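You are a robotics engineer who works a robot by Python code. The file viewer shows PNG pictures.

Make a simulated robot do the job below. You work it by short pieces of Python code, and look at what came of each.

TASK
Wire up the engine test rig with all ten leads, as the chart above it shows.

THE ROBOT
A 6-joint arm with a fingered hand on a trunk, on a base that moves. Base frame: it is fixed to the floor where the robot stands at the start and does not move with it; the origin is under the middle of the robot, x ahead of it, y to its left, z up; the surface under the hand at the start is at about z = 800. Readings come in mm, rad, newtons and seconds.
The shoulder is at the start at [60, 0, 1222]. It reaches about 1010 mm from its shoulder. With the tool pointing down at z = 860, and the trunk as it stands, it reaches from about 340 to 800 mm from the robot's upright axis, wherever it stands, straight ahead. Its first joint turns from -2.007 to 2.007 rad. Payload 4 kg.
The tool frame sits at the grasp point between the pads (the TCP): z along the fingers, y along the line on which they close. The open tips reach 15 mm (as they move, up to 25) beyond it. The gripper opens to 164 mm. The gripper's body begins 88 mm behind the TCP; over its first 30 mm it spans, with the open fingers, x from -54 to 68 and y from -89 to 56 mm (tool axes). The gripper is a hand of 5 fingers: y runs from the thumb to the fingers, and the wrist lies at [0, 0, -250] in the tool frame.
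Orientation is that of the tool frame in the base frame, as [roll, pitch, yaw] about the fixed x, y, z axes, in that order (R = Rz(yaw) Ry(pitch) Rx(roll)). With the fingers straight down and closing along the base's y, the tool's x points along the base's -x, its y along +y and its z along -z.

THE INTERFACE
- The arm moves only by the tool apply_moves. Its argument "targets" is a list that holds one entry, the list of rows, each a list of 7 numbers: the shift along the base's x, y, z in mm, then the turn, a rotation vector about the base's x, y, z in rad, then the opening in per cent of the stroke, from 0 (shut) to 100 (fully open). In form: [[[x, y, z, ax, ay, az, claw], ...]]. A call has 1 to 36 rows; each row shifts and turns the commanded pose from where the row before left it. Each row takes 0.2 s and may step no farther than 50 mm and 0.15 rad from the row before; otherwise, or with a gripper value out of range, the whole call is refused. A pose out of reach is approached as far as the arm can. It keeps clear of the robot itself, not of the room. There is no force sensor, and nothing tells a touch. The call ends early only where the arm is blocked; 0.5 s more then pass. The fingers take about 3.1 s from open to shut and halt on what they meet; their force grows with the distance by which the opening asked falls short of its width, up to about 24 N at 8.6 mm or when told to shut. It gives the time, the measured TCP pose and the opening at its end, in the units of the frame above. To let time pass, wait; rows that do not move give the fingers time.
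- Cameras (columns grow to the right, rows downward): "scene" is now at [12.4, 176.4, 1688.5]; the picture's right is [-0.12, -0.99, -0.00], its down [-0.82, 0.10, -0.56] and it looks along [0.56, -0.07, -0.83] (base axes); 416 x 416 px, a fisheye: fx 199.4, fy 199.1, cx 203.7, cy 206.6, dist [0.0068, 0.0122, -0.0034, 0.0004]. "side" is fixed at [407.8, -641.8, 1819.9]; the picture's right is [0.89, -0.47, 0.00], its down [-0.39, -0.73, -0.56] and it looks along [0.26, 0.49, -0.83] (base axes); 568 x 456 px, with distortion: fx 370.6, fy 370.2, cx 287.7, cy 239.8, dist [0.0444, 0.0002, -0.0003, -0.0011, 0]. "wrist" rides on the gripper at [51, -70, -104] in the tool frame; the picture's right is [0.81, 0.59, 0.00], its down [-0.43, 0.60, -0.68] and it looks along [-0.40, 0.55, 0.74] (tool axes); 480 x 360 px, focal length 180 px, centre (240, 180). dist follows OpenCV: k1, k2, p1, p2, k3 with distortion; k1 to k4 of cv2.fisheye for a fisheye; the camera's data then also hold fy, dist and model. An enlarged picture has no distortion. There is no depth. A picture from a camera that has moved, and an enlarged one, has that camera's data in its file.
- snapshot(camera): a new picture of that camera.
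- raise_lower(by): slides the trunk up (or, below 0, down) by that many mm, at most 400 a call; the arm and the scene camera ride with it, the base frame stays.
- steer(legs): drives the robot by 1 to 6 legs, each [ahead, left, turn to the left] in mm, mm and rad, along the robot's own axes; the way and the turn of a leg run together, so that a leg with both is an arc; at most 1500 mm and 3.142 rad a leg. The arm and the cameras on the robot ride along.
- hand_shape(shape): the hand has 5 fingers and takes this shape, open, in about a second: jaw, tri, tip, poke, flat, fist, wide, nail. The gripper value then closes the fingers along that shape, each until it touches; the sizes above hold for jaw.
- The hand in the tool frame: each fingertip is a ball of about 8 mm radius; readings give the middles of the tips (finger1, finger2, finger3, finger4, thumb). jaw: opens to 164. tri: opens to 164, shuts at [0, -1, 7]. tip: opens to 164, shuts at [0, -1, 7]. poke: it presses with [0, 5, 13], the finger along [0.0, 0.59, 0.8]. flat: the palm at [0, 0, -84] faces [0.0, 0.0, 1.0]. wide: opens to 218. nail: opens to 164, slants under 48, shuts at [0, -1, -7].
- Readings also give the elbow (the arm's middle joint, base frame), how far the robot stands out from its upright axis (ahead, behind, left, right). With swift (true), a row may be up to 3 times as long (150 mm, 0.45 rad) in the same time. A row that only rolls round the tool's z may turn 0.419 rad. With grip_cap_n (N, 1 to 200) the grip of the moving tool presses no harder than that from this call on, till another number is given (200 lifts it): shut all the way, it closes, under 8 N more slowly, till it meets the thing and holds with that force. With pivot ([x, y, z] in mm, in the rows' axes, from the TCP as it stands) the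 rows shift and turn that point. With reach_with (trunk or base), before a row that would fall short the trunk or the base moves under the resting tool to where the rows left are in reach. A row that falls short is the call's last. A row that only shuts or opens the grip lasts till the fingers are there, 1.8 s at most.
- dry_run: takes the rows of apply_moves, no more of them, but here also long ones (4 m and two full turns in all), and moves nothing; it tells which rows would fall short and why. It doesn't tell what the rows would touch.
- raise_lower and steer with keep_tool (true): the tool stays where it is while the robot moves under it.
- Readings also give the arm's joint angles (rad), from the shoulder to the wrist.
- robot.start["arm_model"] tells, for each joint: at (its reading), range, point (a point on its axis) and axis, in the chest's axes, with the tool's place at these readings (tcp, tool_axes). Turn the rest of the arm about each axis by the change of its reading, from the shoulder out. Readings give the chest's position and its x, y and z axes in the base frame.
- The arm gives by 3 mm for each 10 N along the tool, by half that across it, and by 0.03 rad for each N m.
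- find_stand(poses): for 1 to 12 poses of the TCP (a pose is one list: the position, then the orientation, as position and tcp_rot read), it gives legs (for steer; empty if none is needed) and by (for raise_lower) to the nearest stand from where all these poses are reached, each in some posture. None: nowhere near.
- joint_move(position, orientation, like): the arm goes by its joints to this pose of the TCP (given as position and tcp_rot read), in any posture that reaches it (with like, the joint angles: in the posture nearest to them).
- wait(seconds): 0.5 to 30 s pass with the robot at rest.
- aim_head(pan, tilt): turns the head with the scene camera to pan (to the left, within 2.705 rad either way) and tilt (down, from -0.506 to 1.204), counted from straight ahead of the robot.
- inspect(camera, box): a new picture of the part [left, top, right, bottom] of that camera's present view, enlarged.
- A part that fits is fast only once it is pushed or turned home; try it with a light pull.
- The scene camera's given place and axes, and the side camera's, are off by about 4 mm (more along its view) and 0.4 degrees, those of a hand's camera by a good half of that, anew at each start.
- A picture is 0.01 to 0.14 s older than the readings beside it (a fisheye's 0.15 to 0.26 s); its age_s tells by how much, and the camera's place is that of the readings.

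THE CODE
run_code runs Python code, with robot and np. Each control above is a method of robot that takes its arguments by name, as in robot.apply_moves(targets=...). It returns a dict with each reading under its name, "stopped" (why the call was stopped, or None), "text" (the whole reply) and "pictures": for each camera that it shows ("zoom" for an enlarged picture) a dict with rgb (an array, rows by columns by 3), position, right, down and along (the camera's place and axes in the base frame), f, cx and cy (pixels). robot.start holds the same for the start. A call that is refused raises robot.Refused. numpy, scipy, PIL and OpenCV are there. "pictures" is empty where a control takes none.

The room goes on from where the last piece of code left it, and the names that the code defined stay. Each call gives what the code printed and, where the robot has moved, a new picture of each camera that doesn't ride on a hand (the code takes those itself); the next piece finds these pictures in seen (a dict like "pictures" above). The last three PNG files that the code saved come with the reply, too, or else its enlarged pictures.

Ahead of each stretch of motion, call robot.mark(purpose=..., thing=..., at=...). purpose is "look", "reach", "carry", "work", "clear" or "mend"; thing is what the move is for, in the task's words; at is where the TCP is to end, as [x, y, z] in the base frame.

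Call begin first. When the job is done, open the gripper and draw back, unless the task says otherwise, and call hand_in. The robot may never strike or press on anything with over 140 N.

Request:
begin()

```text
The code runs in /workdir/runs/start0.
t: 0.0
position: [363.5, -324.7, 1107.5]
tcp_rot: [3.141, 0.001, 3.141]
gripper_width: 164.1
shape: jaw
fingertips: [[85.5, -28.3, 7.4], [52.9, 73.6, 7.1], [-53.7, 73.0, 6.9], [-84.5, -27.4, 7.0], [-0.7, -90.1, 6.7]]
joint angles: [0.822, 0.157, 0.0, 2.044, 0.0, 0.942, -2.391]
elbow: [125.8, -67.3, 1564.0]
trunk travel left (down, up): [-750.0, 240.0]
robot x, y, heading: [1.7, 0.4, 0.006]
stands out: [459.0, 308.0, 308.0, 424.0]
chest position: [1.3, -0.3, 1223.3]
chest axes: [[1.0, 0.0, -0.0006], [0.0, 1.0, 0.0002], [0.0006, -0.0002, 1.0]]
head pan, tilt: [-0.124, 0.974]
at 0 s; pictures: scene, side
```

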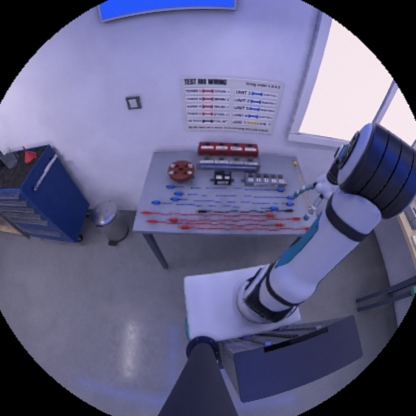

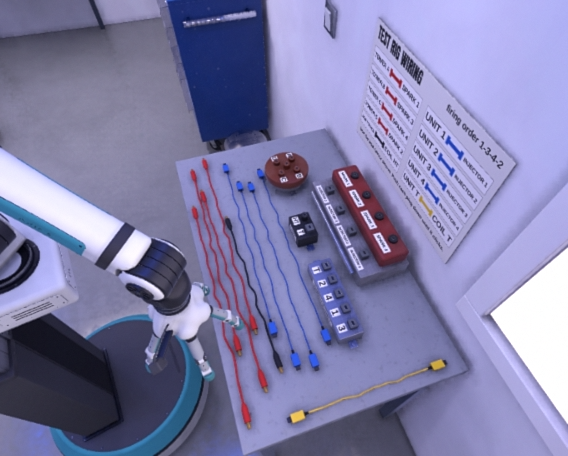

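```python
import json
print({k:(v if k!='pictures' else None) for k,v in robot.start.items()})
from PIL import Image
def save(p,name,scale=1):
    im=Image.fromarray(p['rgb'] if isinstance(p,dict) else p)
    if scale!=1: im=im.resize((int(im.width*scale),int(im.height*scale)),Image.LANCZOS)
    im.save(name)
r=robot.inspect(camera='scene',box=[175,65,285,145]); z=r['pictures']['zoom']; print(z['rgb'].shape, {k:v for k,v in z.items() if k!='rgb'}); save(z,'a.png')
r=robot.inspect(camera='side',box=[345,10,525,270]); z=r['pictures']['zoom']; print(z['rgb'].shape); save(z,'b.png')
r=robot.inspect(camera='scene',box=[130,125,320,245]); z=r['pictures']['zoom']; print(z['rgb'].shape); save(z,'c.png')
```

```text
{'stopped': None, 'text': 't: 0.0\nposition: [363.5, -324.7, 1107.5]\ntcp_rot: [3.141, 0.001, 3.141]\ngripper_width: 164.1\nshape: jaw\nfingertips: [[85.5, -28.3, 7.4], [52.9, 73.6, 7.1], [-53.7, 73.0, 6.9], [-84.5, -27.4, 7.0], [-0.7, -90.1, 6.7]]\njoint angles: [0.822, 0.157, 0.0, 2.044, 0.0, 0.942, -2.391]\nelbow: [125.8, -67.3, 1564.0]\ntrunk travel left (down, up): [-750.0, 240.0]\nrobot x, y, heading: [1.7, 0.4, 0.006]\nstands out: [459.0, 308.0, 308.0, 424.0]\nchest position: [1.3, -0.3, 1223.3]\nchest axes: [[1.0, 0.0, -0.0006], [0.0, 1.0, 0.0002], [0.0006, -0.0002, 1.0]]\nhead pan, tilt: [-0.124, 0.974]', 't': 0.0, 'position': [363.5, -324.7, 1107.5], 'tcp_rot': [3.141, 0.001, 3.141], 'gripper_width': 164.1, 'shape': 'jaw', 'fingertips': [[85.5, -28.3, 7.4], [52.9, 73.6, 7.1], [-53.7, 73.0, 6.9], [-84.5, -27.4, 7.0], [-0.7, -90.1, 6.7]], 'joint angles': [0.822, 0.157, 0.0, 2.044, 0.0, 0.942, -2.391], 'elbow': [125.8, -67.3, 1564.0], 'trunk travel left (down, up)': [-750.0, 240.0], 'robot x, y, heading': [1.7, 0.4, 0.006], 'stands out': [459.0, 308.0, 308.0,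 424.0], 'chest position': [1.3, -0.3, 1223.3], 'chest axes': [[1.0, 0.0, -0.0006], [0.0, 1.0, 0.0002], [0.0006, -0.0002, 1.0]], 'head pan, tilt': [-0.124, 0.974], 'pictures': None, 'arm_model': {'at': [0.82118, 0.15673, 0.0, 2.04291, -0.00017, 0.94195, -2.39197], 'range': [[-1.95477, 1.95477], [-0.31416, 2.70526], [0.0, 0.0], [0.03491, 2.56563], [-2.86234, 2.86234], [-1.41372, 1.41372], [-3.00197, 3.00197]], 'point': [[59.3, 0.2, -99.6], [59.3, 0.2, 0.4], [70.4, -11.9, 104.9], [122.8, -68.2, 342.8], [209.7, -161.5, 298.3], [361.2, -324.3, 136.7], [361.3, -324.3, 66.7]], 'axis': [[0.0006, -0.0002, -1.0], [0.732, 0.6813, 0.0003], [0.0, 0.0, 0.0], [0.732, 0.6813, 0.0003], [0.5514, -0.592, -0.5878], [0.7319, 0.6814, 0.0002], [0.0005, -0.0003, -1.0]], 'slides': [False, False, False, False, False, False, False], 'tcp': [361.4, -324.4, -113.3], 'tool_axes': [[-1.0, 0.0, -0.0005], [0.0, 1.0, -0.0003], [0.0005, -0.0003, -1.0]]}}
(416, 416, 3) {'position': array([  12.4,  176.4, 1688.5]), 'right': array([-1.230e-01, -9.924e-01, -1.000e-04]), 'down': array([-0.8214,  0.1018, -0.5612]), 'along': array([ 0.5569, -0.0689, -0.8277]), 'f': 594.7, 'cx': 103.4, 'cy': 575.6, 'age_s': 0.233}
(453, 568, 3)
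(416, 416, 3)
at 0 s; pictures: a.png, b.png, c.png
```

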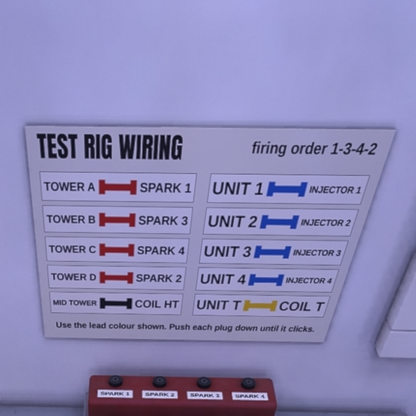

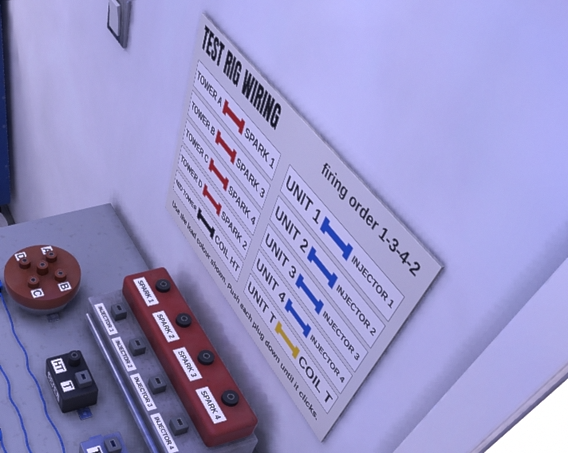

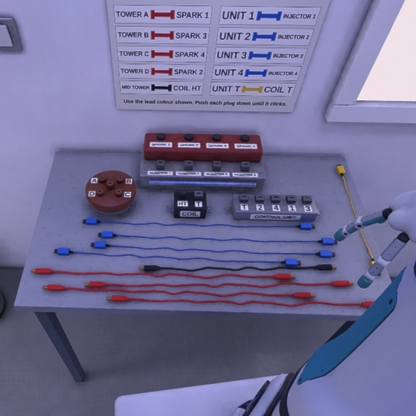

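```python
def zoom(cam,box,name=None,scale=1):
    r=robot.inspect(camera=cam,box=list(box)); z=r['pictures']['zoom']
    if name: save(z,name,scale)
    return z
Z={}
Z['s1']=zoom('side',[255,140,345,215],'a.png',1.6)
Z['s2']=zoom('side',[280,200,375,295],'b.png',1.6)
Z['s3']=zoom('side',[290,255,385,355],'c.png',1.6)
for k in Z: print({a:b for a,b in Z[k].items() if a!='rgb'},Z[k]['rgb'].shape)
```

```text
{'position': array([ 407.8, -641.8, 1819.9]), 'right': array([ 0.8853, -0.4651,  0.    ]), 'down': array([-0.386 , -0.7347, -0.5578]), 'along': array([ 0.2594,  0.4938, -0.83  ]), 'f': 2246.6, 'cx': 209.3, 'cy': 603.2, 'age_s': 0.033} (453, 568, 3)
{'position': array([ 407.8, -641.8, 1819.9]), 'right': array([ 0.8853, -0.4651,  0.    ]), 'down': array([-0.386 , -0.7347, -0.5578]), 'along': array([ 0.2594,  0.4938, -0.83  ]), 'f': 1766.9, 'cx': 94.6, 'cy': 189.8, 'age_s': 0.033} (453, 568, 3)
{'position': array([ 407.8, -641.8, 1819.9]), 'right': array([ 0.8853, -0.4651,  0.    ]), 'down': array([-0.386 , -0.7347, -0.5578]), 'along': array([ 0.2594,  0.4938, -0.83  ]), 'f': 1685.8, 'cx': 57.7, 'cy': -69.3, 'age_s': 0.033} (453, 568, 3)
at 0 s; pictures: a.png, b.png, c.png
```

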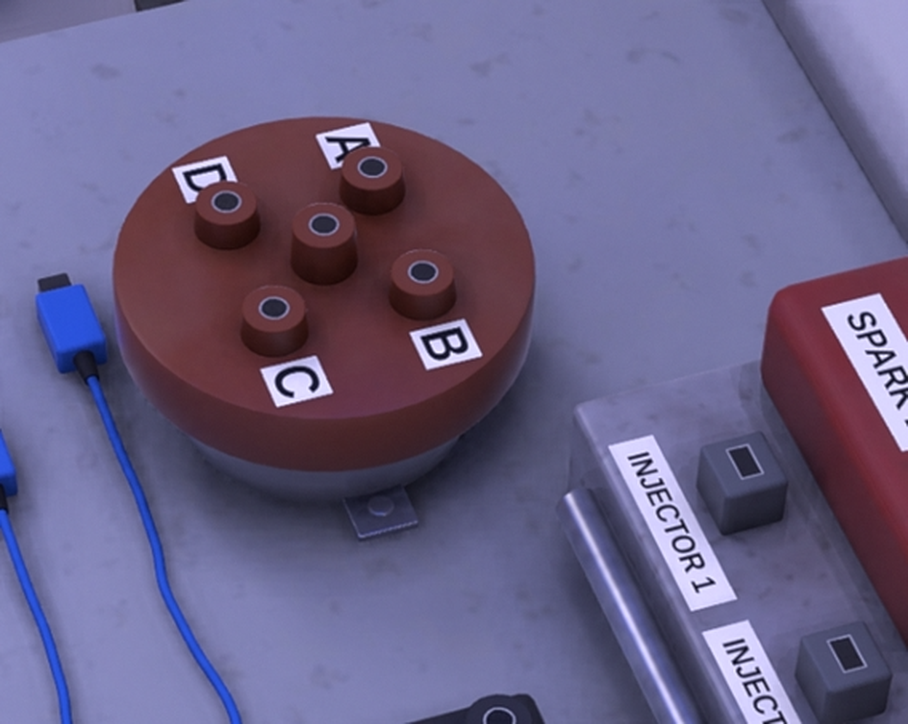

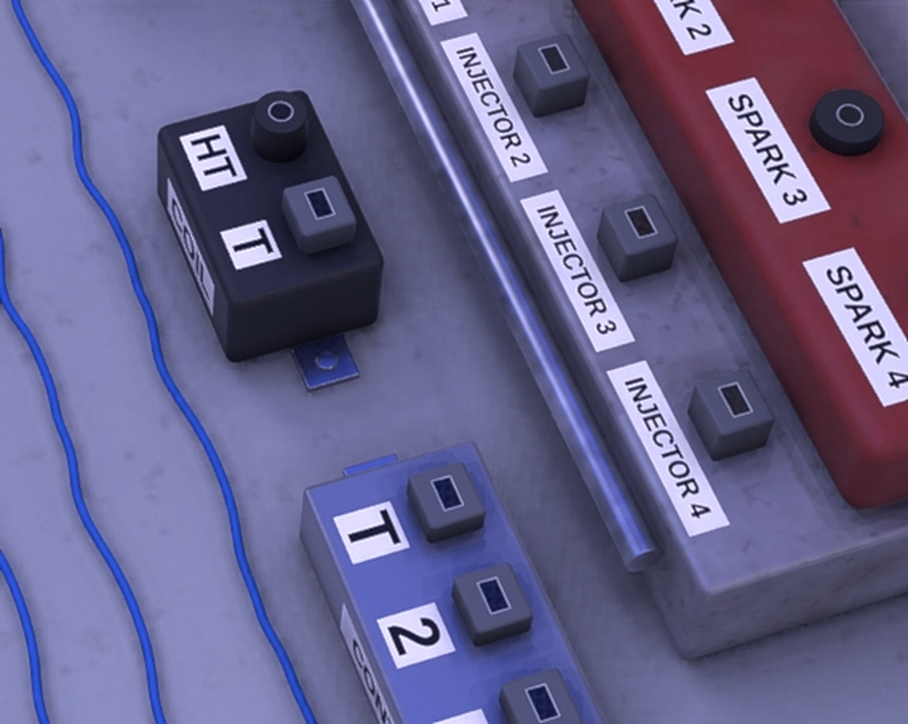

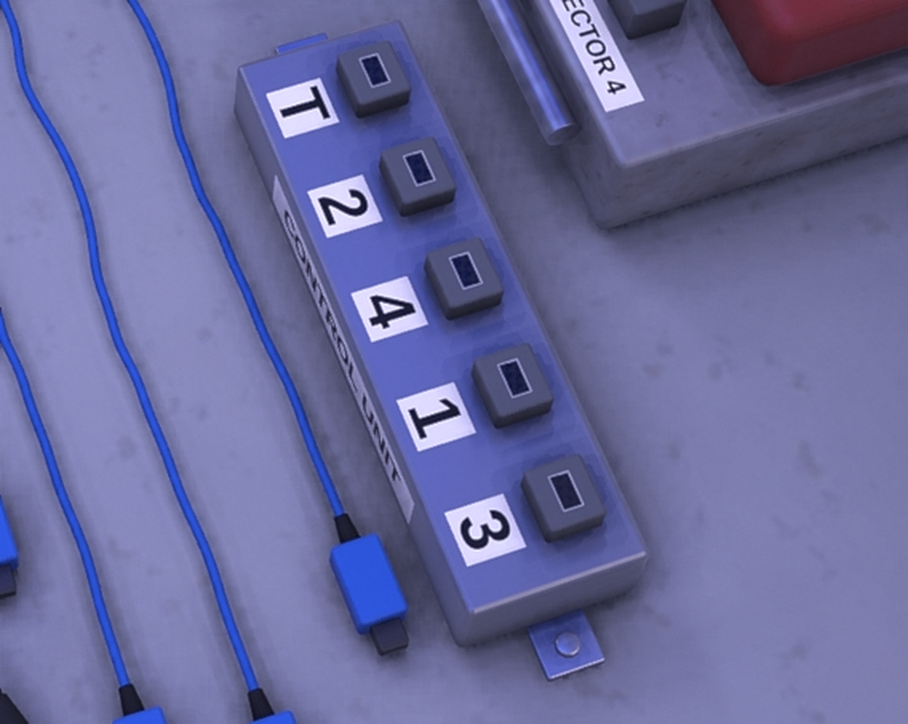

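```python
Z['s4']=zoom('side',[180,150,275,235],'a.png',1.6)
Z['s5']=zoom('side',[245,305,340,385],'b.png',1.6)
Z['s6']=zoom('side',[225,360,320,440],'c.png',1.6)
```

```text
at 0 s; pictures: a.png, b.png, c.png
```

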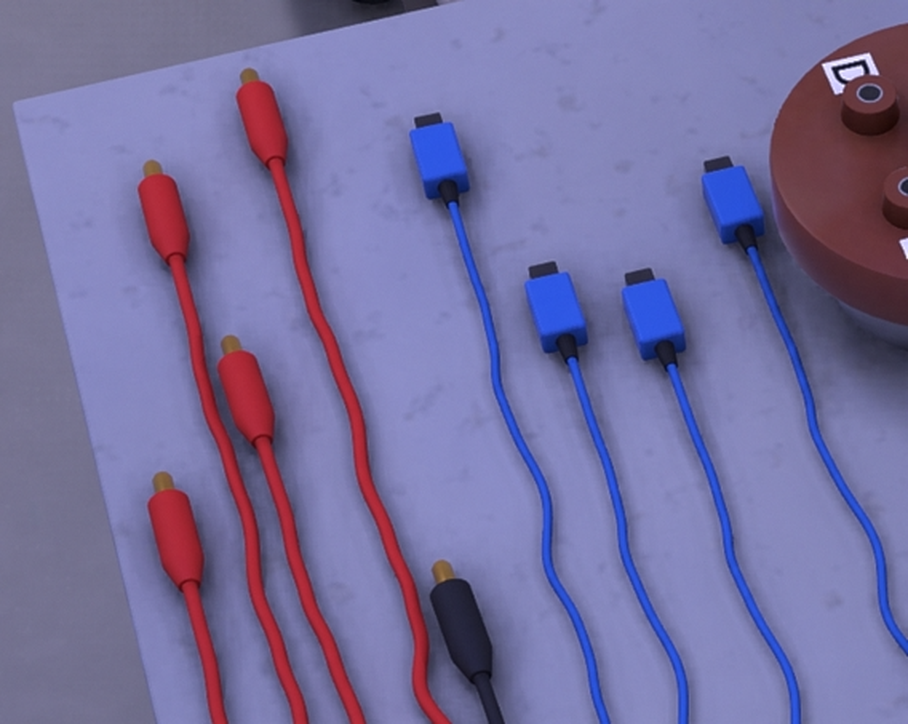

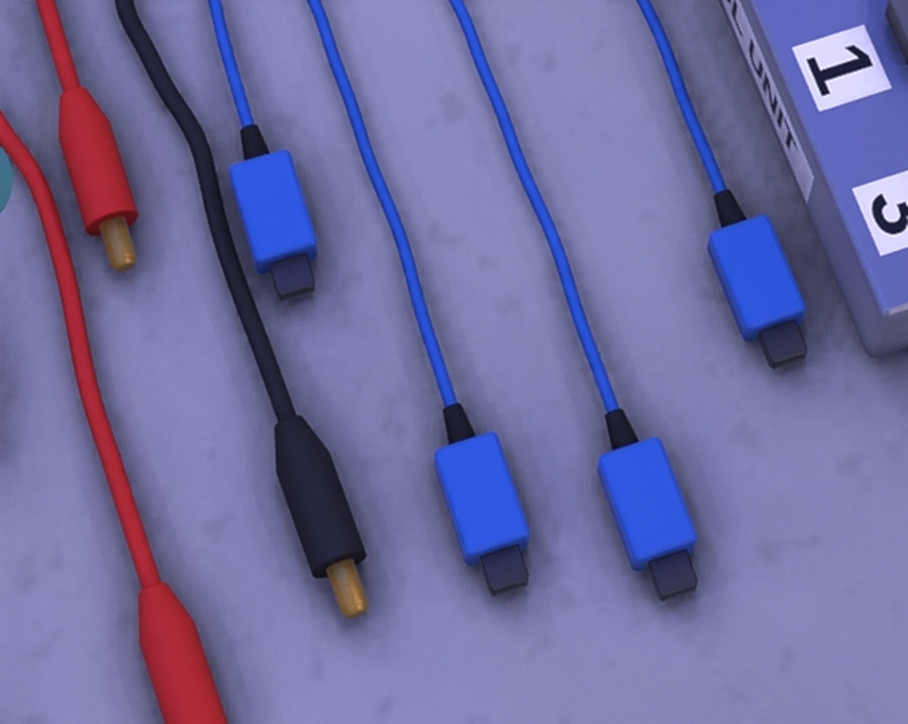

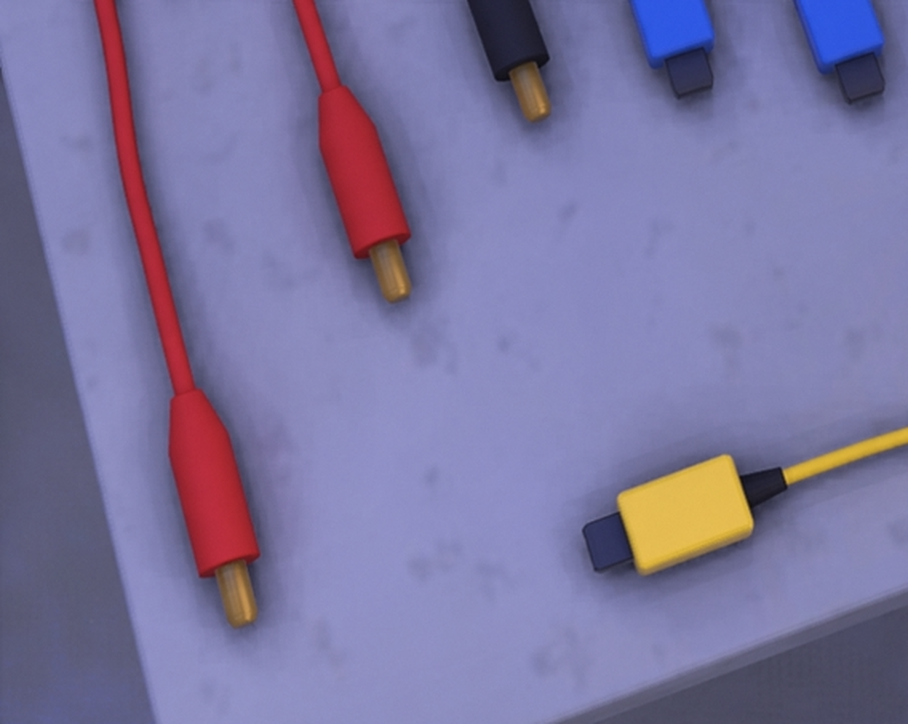

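```python
Z['h1']=zoom('scene',[160,140,220,200],'a.png',2)
Z['h2']=zoom('scene',[195,135,265,195],'b.png',2)
w=robot.snapshot(camera='wrist')['pictures']['wrist']; save(w,'c.png',2)
print({a:b for a,b in w.items() if a!='rgb'})
for k in ['h1','h2']: print({a:b for a,b in Z[k].items() if a!='rgb'},Z[k]['rgb'].shape)
r=robot.snapshot(camera='scene'); print(r['text']); print({a:b for a,b in r['pictures']['scene'].items() if a!='rgb'})
r=robot.snapshot(camera='side'); print({a:b for a,b in r['pictures']['side'].items() if a!='rgb'})
```

```text
{'position': array([ 313.5, -393.2, 1209.7]), 'right': array([-0.8098,  0.5866,  0.0016]), 'down': array([0.4329, 0.5958, 0.6766]), 'along': array([ 0.3959,  0.5486, -0.7363]), 'f': 179.8, 'cx': 240.0, 'cy': 180.0, 'age_s': 0.031}
{'position': array([  12.4,  176.4, 1688.5]), 'right': array([-1.230e-01, -9.924e-01, -1.000e-04]), 'down': array([-0.8214,  0.1018, -0.5612]), 'along': array([ 0.5569, -0.0689, -0.8277]), 'f': 1301.0, 'cx': 302.9, 'cy': 459.0, 'age_s': 0.233} (416, 416, 3)
{'position': array([  12.4,  176.4, 1688.5]), 'right': array([-1.230e-01, -9.924e-01, -1.000e-04]), 'down': array([-0.8214,  0.1018, -0.5612]), 'along': array([ 0.5569, -0.0689, -0.8277]), 'f': 1102.8, 'cx': 49.8, 'cy': 453.8, 'age_s': 0.233} (416, 416, 3)
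taken
{'position': array([  12.4,  176.4, 1688.5]), 'right': array([-1.230e-01, -9.924e-01, -1.000e-04]), 'down': array([-0.8214,  0.1018, -0.5612]), 'along': array([ 0.5569, -0.0689, -0.8277]), 'f': 199.4, 'cx': 203.7, 'cy': 206.6, 'fy': 199.1, 'dist': array([ 0.0068,  0.0122, -0.0034,  0.0004]), 'model': 'fisheye', 'age_s': 0.233}
{'position': array([ 407.8, -641.8, 1819.9]), 'right': array([ 0.8853, -0.4651,  0.    ]), 'down': array([-0.386 , -0.7347, -0.5578]), 'along': array([ 0.2594,  0.4938, -0.83  ]), 'f': 370.6, 'cx': 287.7, 'cy': 239.8, 'fy': 370.2, 'dist': array([ 0.0444,  0.0002, -0.0003, -0.0011,  0.    ]), 'model': 'radial', 'age_s': 0.033}
at 0 s; pictures: a.png, b.png, c.png
```

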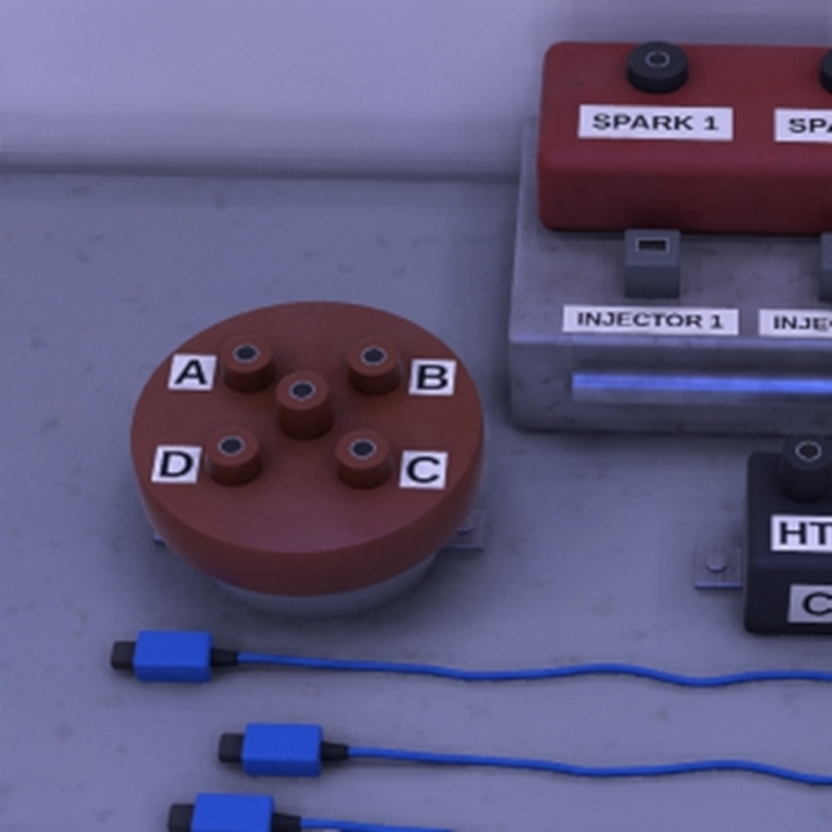

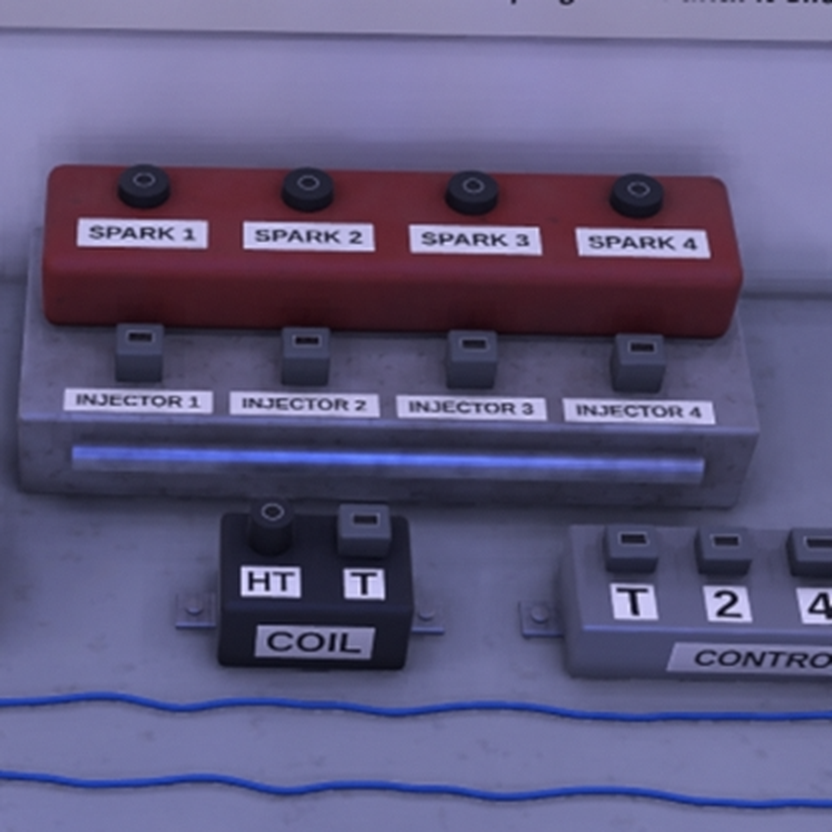

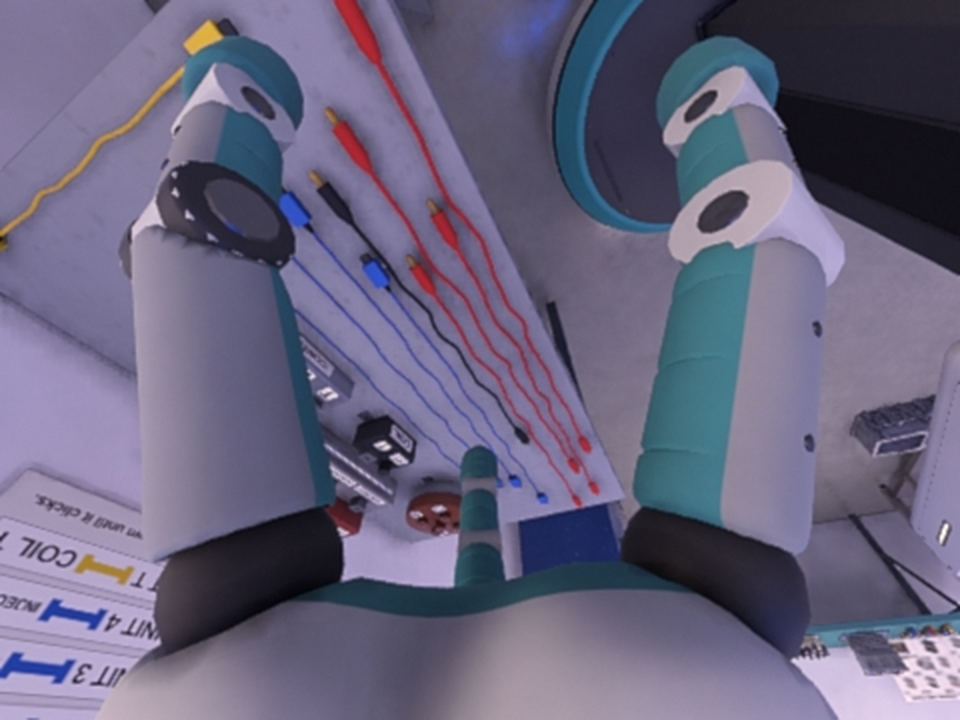

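```python
import cv2
from scipy.spatial.transform import Rotation as Rot
from scipy.optimize import least_squares
np.set_printoptions(precision=2,suppress=True,linewidth=150)
def axes(p):
    A=np.array([p['right'],p['down'],p['along']],float)
    U,S,Vt=np.linalg.svd(A); return U@Vt
def ray(p,u,v):
    d=axes(p).T@np.array([(u-p['cx'])/p['f'],(v-p['cy'])/p.get('fy',p['f']),1.]); return np.array(p['position'],float),d/np.linalg.norm(d)
def proj(p,P):
    P=np.atleast_2d(np.array(P,float)); c=(P-p['position'])@axes(p).T
    x=c[:,0]/c[:,2]; y=c[:,1]/c[:,2]
    if 'dist' in p:
        d=p['dist']
        if p['model']=='fisheye':
            r=np.hypot(x,y); th=np.arctan2(np.hypot(c[:,0],c[:,1]),c[:,2]); thd=th*(1+d[0]*th**2+d[1]*th**4+d[2]*th**6+d[3]*th**8)
            rr=np.hypot(c[:,0],c[:,1]); x=c[:,0]/rr*thd; y=c[:,1]/rr*thd
        else:
            r2=x*x+y*y; k=1+d[0]*r2+d[1]*r2**2+d[4]*r2**3
            x,y=x*k+2*d[2]*x*y+d[3]*(r2+2*x*x), y*k+d[2]*(r2+2*y*y)+2*d[3]*x*y
    return np.squeeze(np.stack([p['cx']+p['f']*x,p['cy']+p.get('fy',p['f'])*y],1))
def tri(rays):
    A=np.zeros((3,3));b=np.zeros(3)
    for o,d in rays:
        M=np.eye(3)-np.outer(d,d);A+=M;b+=M@o
    P=np.linalg.solve(A,b)
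    return P,[float(np.linalg.norm(np.cross(P-o,d))) for o,d in rays]
def onz(p,u,v,z):
    o,d=ray(p,u,v); return o+d*(z-o[2])/d[2]
pairs={'A':(('s1',372,167),('h1',246,353)),'B':(('s1',423,272),('h1',373,356)),'C':(('s1',273,308),('h1',362,449)),'D':(('s1',226,202),('h1',231,445)),'M':(('s1',323,225),('h1',302,390)),
'I1':(('s1',745,461),('h2',140,337)),'I2':(('s2',553,58),('h2',306,340)),'I3':(('s2',641,222),('h2',473,344)),'I4':(('s2',735,399),('h2',642,347)),
'S3':(('s2',849,115),('h2',473,186)),'HT':(('s2',281,110),('h2',272,512)),'CT':(('s2',319,203),('h2',365,519)),'UT':(('s2',446,492),('h2',633,538)),'U2':(('s2',494,595),('h2',725,541))}
S0={}
for k,(a,b) in pairs.items():
    P,e=tri([ray(Z[a[0]],a[1]/1.6,a[2]/1.6),ray(Z[b[0]],b[1]/2,b[2]/2)]); S0[k]=P; print(k,P,np.round(e,1))
P,e=tri([ray(Z['s1'],72/1.6,318/1.6),ray(Z['h1'],172/2,650/2)]);print(P,e)
```

```text
A [881.06 230.1  874.73] [1. 1.]
B [872.41 174.27 874.33] [0.8 0.8]
C [815.61 183.11 875.02] [0.8 0.8]
D [824.79 238.96 875.11] [0.7 0.7]
M [848.22 206.45 880.97] [0.7 0.7]
I1 [928.34  41.34 874.57] [0.8 0.8]
I2 [914.01 -47.44 874.74] [0.2 0.2]
I3 [ 900.61 -136.68  873.74] [0. 0.]
I4 [ 885.96 -226.22  874.56] [0.2 0.2]
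S3 [ 985.94 -150.38  909.59] [0.2 0.2]
HT [801.76 -10.47 863.09] [0.6 0.6]
CT [793.74 -58.18 859.56] [0.1 0.1]
UT [ 773.59 -197.19  847.92] [0.4 0.4]
U2 [ 766.85 -244.73  846.5 ] [0.5 0.5]
[774.39 275.87 804.23] [1.327806956593162, 1.3278069565931614]
at 0 s; pictures: none, as the robot has not moved
```

```python
Z['h3']=zoom('scene',[138,180,198,232],'a.png',2)
Z['h4']=zoom('scene',[250,180,315,240],'b.png',2)
Z['h5']=zoom('scene',[245,150,315,205],'c.png',2)
```

```text
at 0 s; pictures: a.png, b.png, c.png
```

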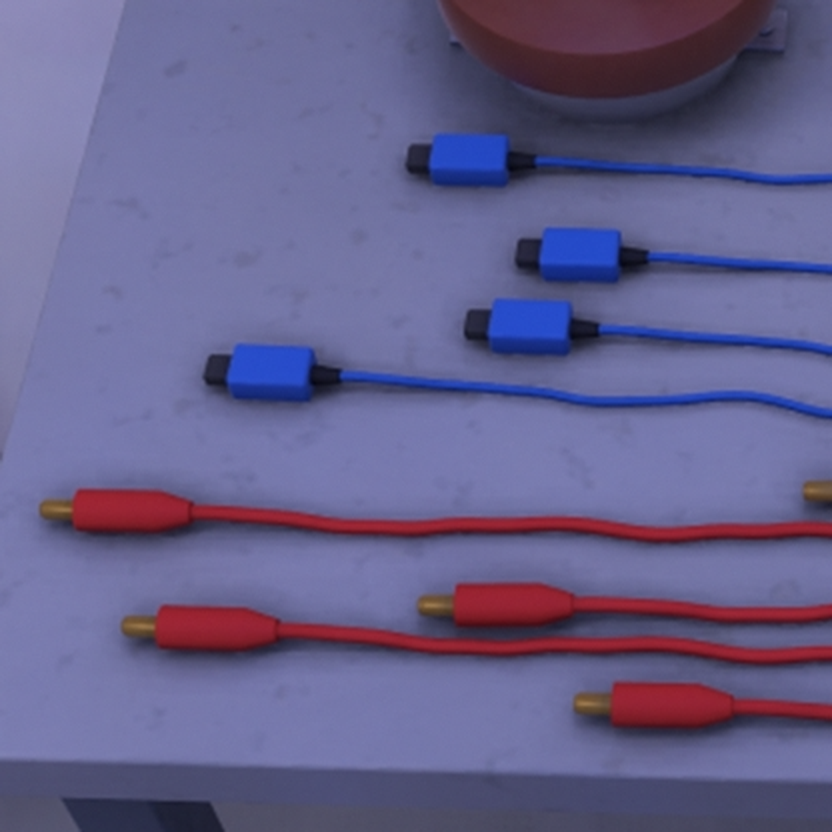

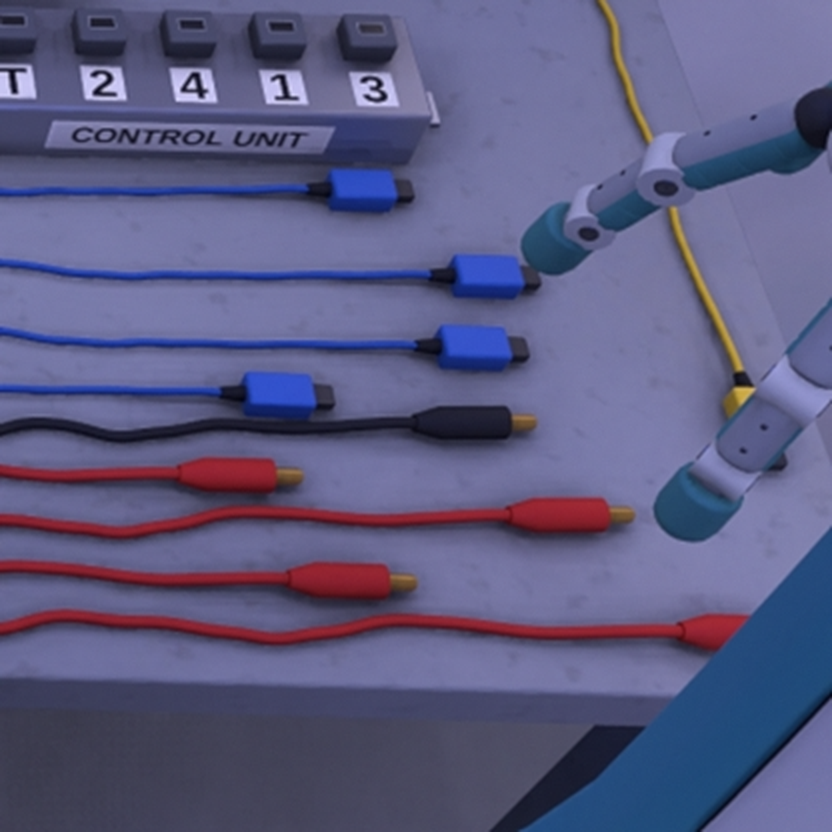

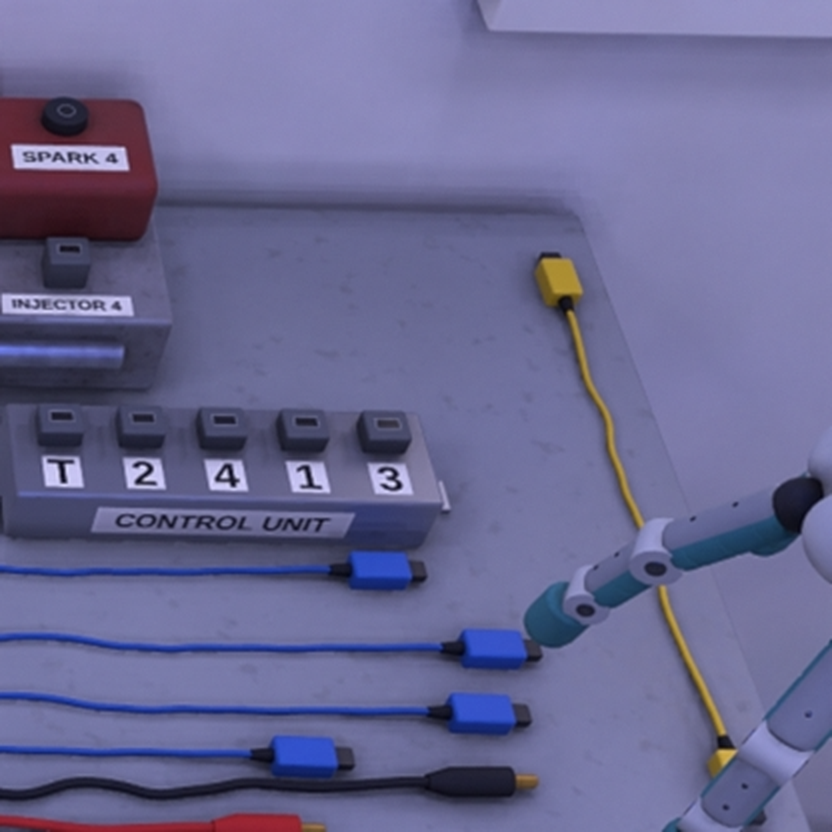

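```python
Z['s7']=zoom('side',[325,160,420,260],'a.png',1.6)
Z['s8']=zoom('side',[385,325,480,400],'b.png',1.6)
Z['s9']=zoom('side',[110,235,270,390],'c.png',1.6)
```

```text
at 0 s; pictures: a.png, b.png, c.png
```

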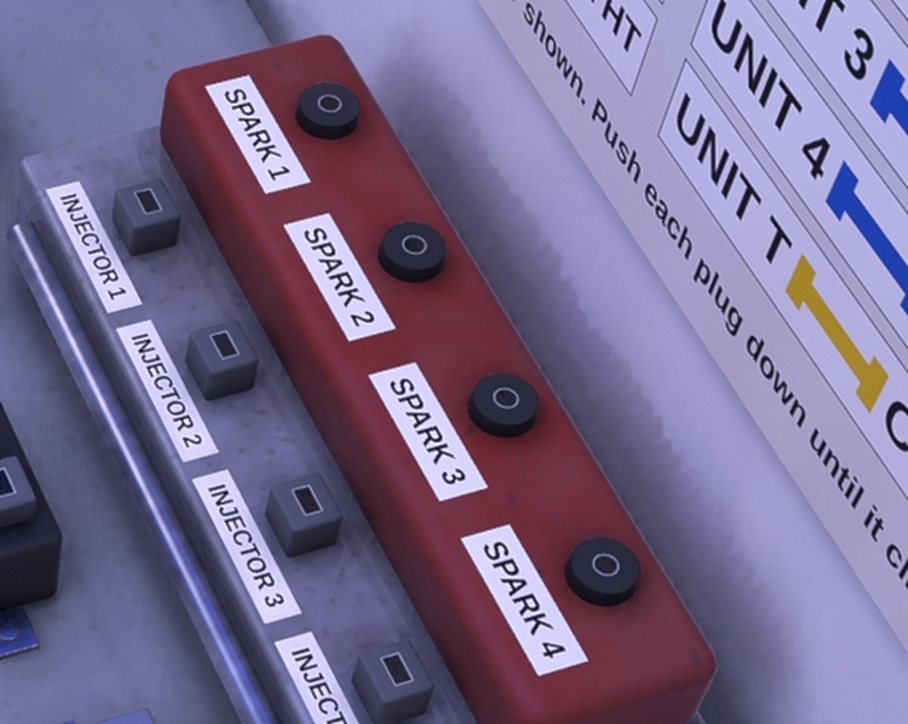

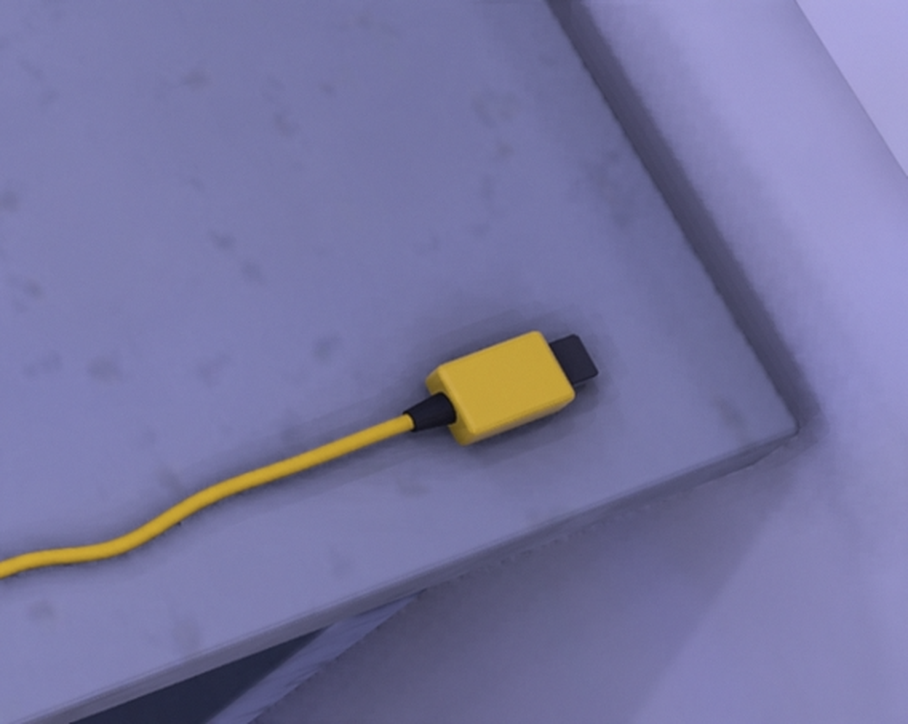

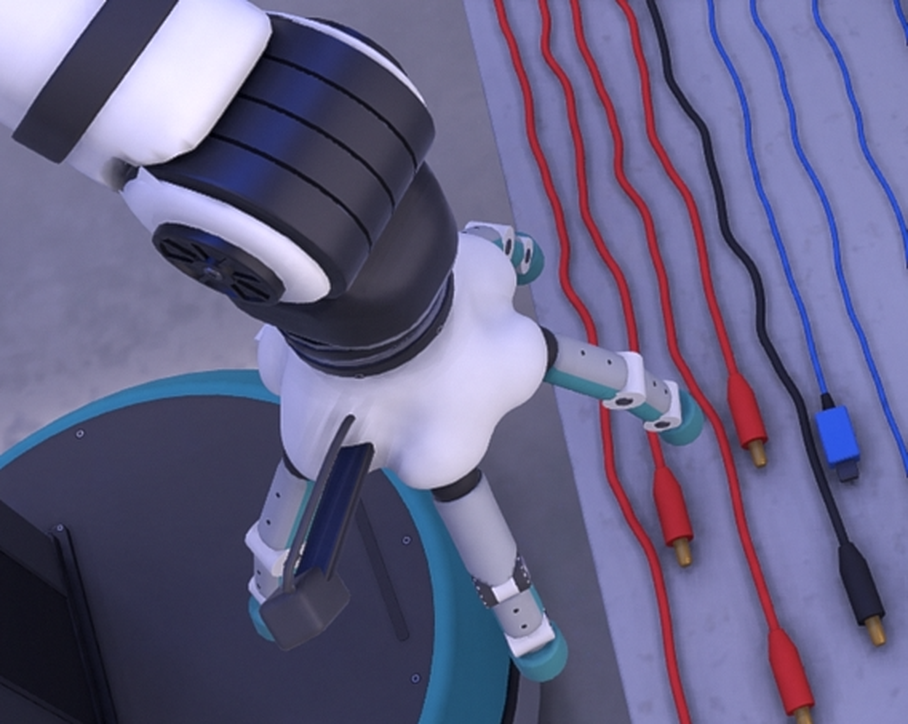

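```python
def T2(a,b):
    sa=1.6 if a[0][0]=='s' else 2; sb=1.6 if b[0][0]=='s' else 2
    return tri([ray(Z[a[0]],a[1]/sa,a[2]/sa),ray(Z[b[0]],b[1]/sb,b[2]/sb)])
pairs2={'S1':(('s7',328,103),('h2',144,179)),'S2':(('s7',413,244),('h2',309,183)),'S3':(('s7',505,398),('h2',473,186)),'S4':(('s7',605,565),('h2',639,188)),
'U4':(('s3',466,271),('h5',224,420)),'U1':(('s3',513,377),('h5',306,422)),'U3':(('s3',565,491),('h5',387,424)),'UT':(('s3',374,69),('h5',62,416)),'U2':(('s3',418,168),('h5',143,418))}
for k,(a,b) in pairs2.items():
    P,e=T2(a,b); S0[k]=P; print(k,P,np.round(e,1))
pl={'r1L tip':(('s4',248,70),('h3',41,509)),'r1L neck':(('s4',276,162),('h3',193,512)),
'r2L tip':(('s4',229,337),('h3',418,604)),'r2L neck':(('s4',263,440),('h3',574,604)),
'r3L tip':(('s4',151,162),('h3',123,626)),'r3L neck':(('s4',177,258),('h3',279,630)),
'r4L tip':(('s4',162,474),('h3',575,703)),'r4L neck':(('s4',191,585),('h3',733,706)),
'b4L neck':(('s4',452,203),('h3',341,376)),'b3L neck':(('s4',571,359),('h3',599,329)),'b2L neck':(('s4',670,365),('h3',648,257)),'b1L neck':(('s4',750,248),('h3',536,161)),
'r1R tip':(('s5',124,268),('h4',302,477)),'r1R neck':(('s5',70,90),('h4',179,473)),
'kR tip':(('s5',354,613),('h4',536,423)),'kR neck':(('s5',287,420),('h4',414,422)),
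'r2R tip':(('s6',398,298),('h4',634,515)),'r2R neck':(('s6',331,89),('h4',510,514)),
'b4R neck':(('s5',249,128),('h4',221,392)),'b3R neck':(('s5',453,407),('h4',416,345)),'b2R neck':(('s5',614,412),('h4',430,274)),'b1R neck':(('s5',722,193),('h4',308,188)),
'yF neck':(('s8',410,420),('h5',569,310)),'yN neck':(('s6',785,477),('h5',723,737)),
'table far right':(('s8',797,429),('h5',580,213)),
}
PL={}
for k,(a,b) in pl.items():
    P,e=T2(a,b); PL[k]=P; print(k,P,np.round(e,1))
```

```text
S1 [1013.57   28.17  910.56] [0.7 0.7]
S2 [999.43 -61.2  910.43] [0.8 0.8]
S3 [ 985.93 -150.29  909.75] [0.3 0.3]
S4 [ 971.75 -239.94  910.27] [0.2 0.2]
U4 [ 759.04 -292.99  846.55] [0.7 0.7]
U1 [ 750.68 -340.19  847.52] [0.6 0.6]
U3 [ 743.65 -387.98  846.57] [1. 1.]
UT [ 773.44 -197.6   847.94] [0.1 0.1]
U2 [ 765.88 -245.22  847.46] [0.5 0.5]
r1L tip [612.55 450.17 802.47] [1.9 1.9]
r1L neck [603.3  389.98 802.67] [1.7 1.7]
r2L tip [548.91 301.82 803.69] [1.3 1.3]
r2L neck [541.57 241.83 803.5 ] [1.3 1.3]
r3L tip [554.02 415.34 802.97] [1.8 1.8]
r3L neck [544.65 355.49 803.02] [1.7 1.7]
r4L tip [498.14 243.76 803.83] [1.4 1.4]
r4L neck [489.31 184.4  803.52] [1.1 1.1]
b4L neck [663.18 331.54 801.74] [1.6 1.6]
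b3L neck [673.38 224.55 801.9 ] [1.1 1.1]
b2L neck [708.96 201.82 801.87] [1.3 1.3]
b1L neck [767.9  246.67 801.71] [1.3 1.3]
r1R tip [ 498.82 -279.55  803.15] [0.9 0.9]
r1R neck [ 507.75 -219.64  805.02] [0.6 0.6]
kR tip [ 514.35 -404.89  803.96] [1. 1.]
kR neck [ 522.4  -345.18  803.71] [1.1 1.1]
r2R tip [ 457.61 -430.87  804.2 ] [1.2 1.2]
r2R neck [ 465.12 -370.92  805.37] [1. 1.]
b4R neck [ 553.   -256.32  802.  ] [0.6 0.6]
b3R neck [ 568.69 -364.41  801.51] [0.9 0.9]
b2R neck [ 611.2  -388.23  801.39] [1.1 1.1]
b1R neck [ 674.98 -344.2   801.49] [0.8 0.8]
yF neck [ 866.88 -573.79  799.41] [1.8 1.8]
yN neck [ 531.51 -520.77  801.48] [1.7 1.7]
table far right [ 964.   -625.65  792.25] [1.6 1.6]
at 0 s; pictures: none, as the robot has not moved
```

```python
TH=np.arctan2(41.8,268.1)
N_=np.array([np.cos(TH),-np.sin(TH),0]); U_=np.array([np.sin(TH),np.cos(TH),0]); Z_=np.array([0,0,1.])
RG=np.stack([N_,U_,Z_],1)   # rig->base
def rig(P): return np.array(P,float)@RG
def base(q): return np.array(q,float)@RG.T
for k,v in S0.items(): print(k,rig(v))
for k,v in PL.items(): print(k,rig(v))
def tiles(cam,x0,y0,x1,y1,w,h):
    out=[]
    for y in np.arange(y0,y1,h*0.85):
        for x in np.arange(x0,x1,w*0.85):
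            out.append(zoom(cam,[int(x),int(y),int(x+w),int(y+h)]))
    return out
def ortho(tl,z,n0=400,n1=1080,u0=-500,u1=600,s=1.0):
    nn,uu=np.meshgrid(np.arange(n1,n0,-1/s),np.arange(u1,u0,-1/s),indexing='ij')
    P=base(np.stack([nn,uu,np.full_like(nn,z)],-1).reshape(-1,3))
    out=np.zeros(nn.shape+(3,),np.uint8); best=np.zeros(nn.shape)
    for t in tl:
        uv=proj(t,P).reshape(nn.shape+(2,)).astype(np.float32); H,W=t['rgb'].shape[:2]
        m=np.minimum(np.minimum(uv[...,0],W-1-uv[...,0]),np.minimum(uv[...,1],H-1-uv[...,1]))
        im=cv2.remap(t['rgb'],uv[...,0]-0.5,uv[...,1]-0.5,cv2.INTER_LINEAR); k=m>best
        out[k]=im[k]; best[k]=m[k]
    return out
def grid(im,n1,u1,s,step=50):
    im=im.copy(); H,W=im.shape[:2]
    for n in range(int(np.ceil((n1-H/s)/step))*step,int(n1)+1,step):
        y=int(round((n1-n)*s)); cv2.line(im,(0,y),(10,y),(255,255,0),1); cv2.putText(im,str(n),(12,y+4),0,0.4,(255,255,0),1)
        for u in range(int(np.ceil((u1-W/s)/step))*step,int(u1)+1,step):
            x=int(round((u1-u)*s)); cv2.circle(im,(x,y),1,(255,255,0),-1)
    for u in range(int(np.ceil((u1-W/s)/step))*step,int(u1)+1,step):
        x=int(round((u1-u)*s)); cv2.line(im,(x,0),(x,10),(255,255,0),1); cv2.putText(im,str(u),(x-14,22),0,0.4,(255,255,0),1)
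    return im
TS0=tiles('side',170,120,440,380,95,76)
TH0=tiles('scene',130,135,290,215,66,66)
save(grid(ortho(TS0,802,s=1.3),1080,600,1.3),'a.png'); save(grid(ortho(TH0,802,s=1.3),1080,600,1.3),'b.png')
```

```text
A [835.09 363.08 874.73]
B [835.15 306.59 874.33]
C [777.67 306.57 875.02]
D [778.14 363.16 875.11]
M [806.29 334.66 880.97]
I1 [910.89 183.86 874.57]
I2 [910.4   93.93 874.74]
I3 [910.91   3.69 873.74]
I4 [910.24 -87.04 874.56]
S3 [997.31   3.39 909.75]
HT [793.8  113.16 863.09]
CT [793.23  64.79 859.56]
UT [794.65 -76.1  847.94]
U2 [ 794.51 -124.31  847.46]
S1 [997.14 183.97 910.56]
S2 [996.93  93.5  910.43]
S4 [997.11 -87.38 910.27]
U4 [ 795.11 -172.56  846.55]
U1 [ 794.13 -220.49  847.52]
U3 [ 794.54 -268.79  846.57]
r1L tip [535.88 539.16 802.47]
r1L neck [536.02 478.26 802.67]
r2L tip [495.86 382.77 803.69]
r2L neck [497.85 322.38 803.5 ]
r3L tip [483.43 495.73 802.97]
r3L neck [483.39 435.15 803.02]
r4L tip [454.65 317.59 803.83]
r4L neck [455.06 257.58 803.52]
b4L neck [604.19 429.75 801.74]
b3L neck [630.75 325.61 801.9 ]
b2L neck [669.4  308.62 801.87]
b1L neck [720.73 362.02 801.71]
r1R tip [ 535.93 -199.37  803.15]
r1R neck [ 535.53 -138.79  805.02]
kR tip [ 570.58 -320.82  803.96]
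kR neck [ 569.34 -260.58  803.71]
r2R tip [ 518.52 -355.23  804.2 ]
r2R neck [ 516.71 -294.84  805.37]
b4R neck [ 585.89 -168.07  802.  ]
b3R neck [ 618.04 -272.46  801.51]
b2R neck [ 663.71 -289.44  801.39]
b1R neck [ 719.94 -236.11  801.49]
yF neck [ 944.92 -433.4   799.41]
yN neck [ 605.39 -432.68  801.48]
table far right [1048.87 -469.68  792.25]
at 0 s; pictures: a.png, b.png
```

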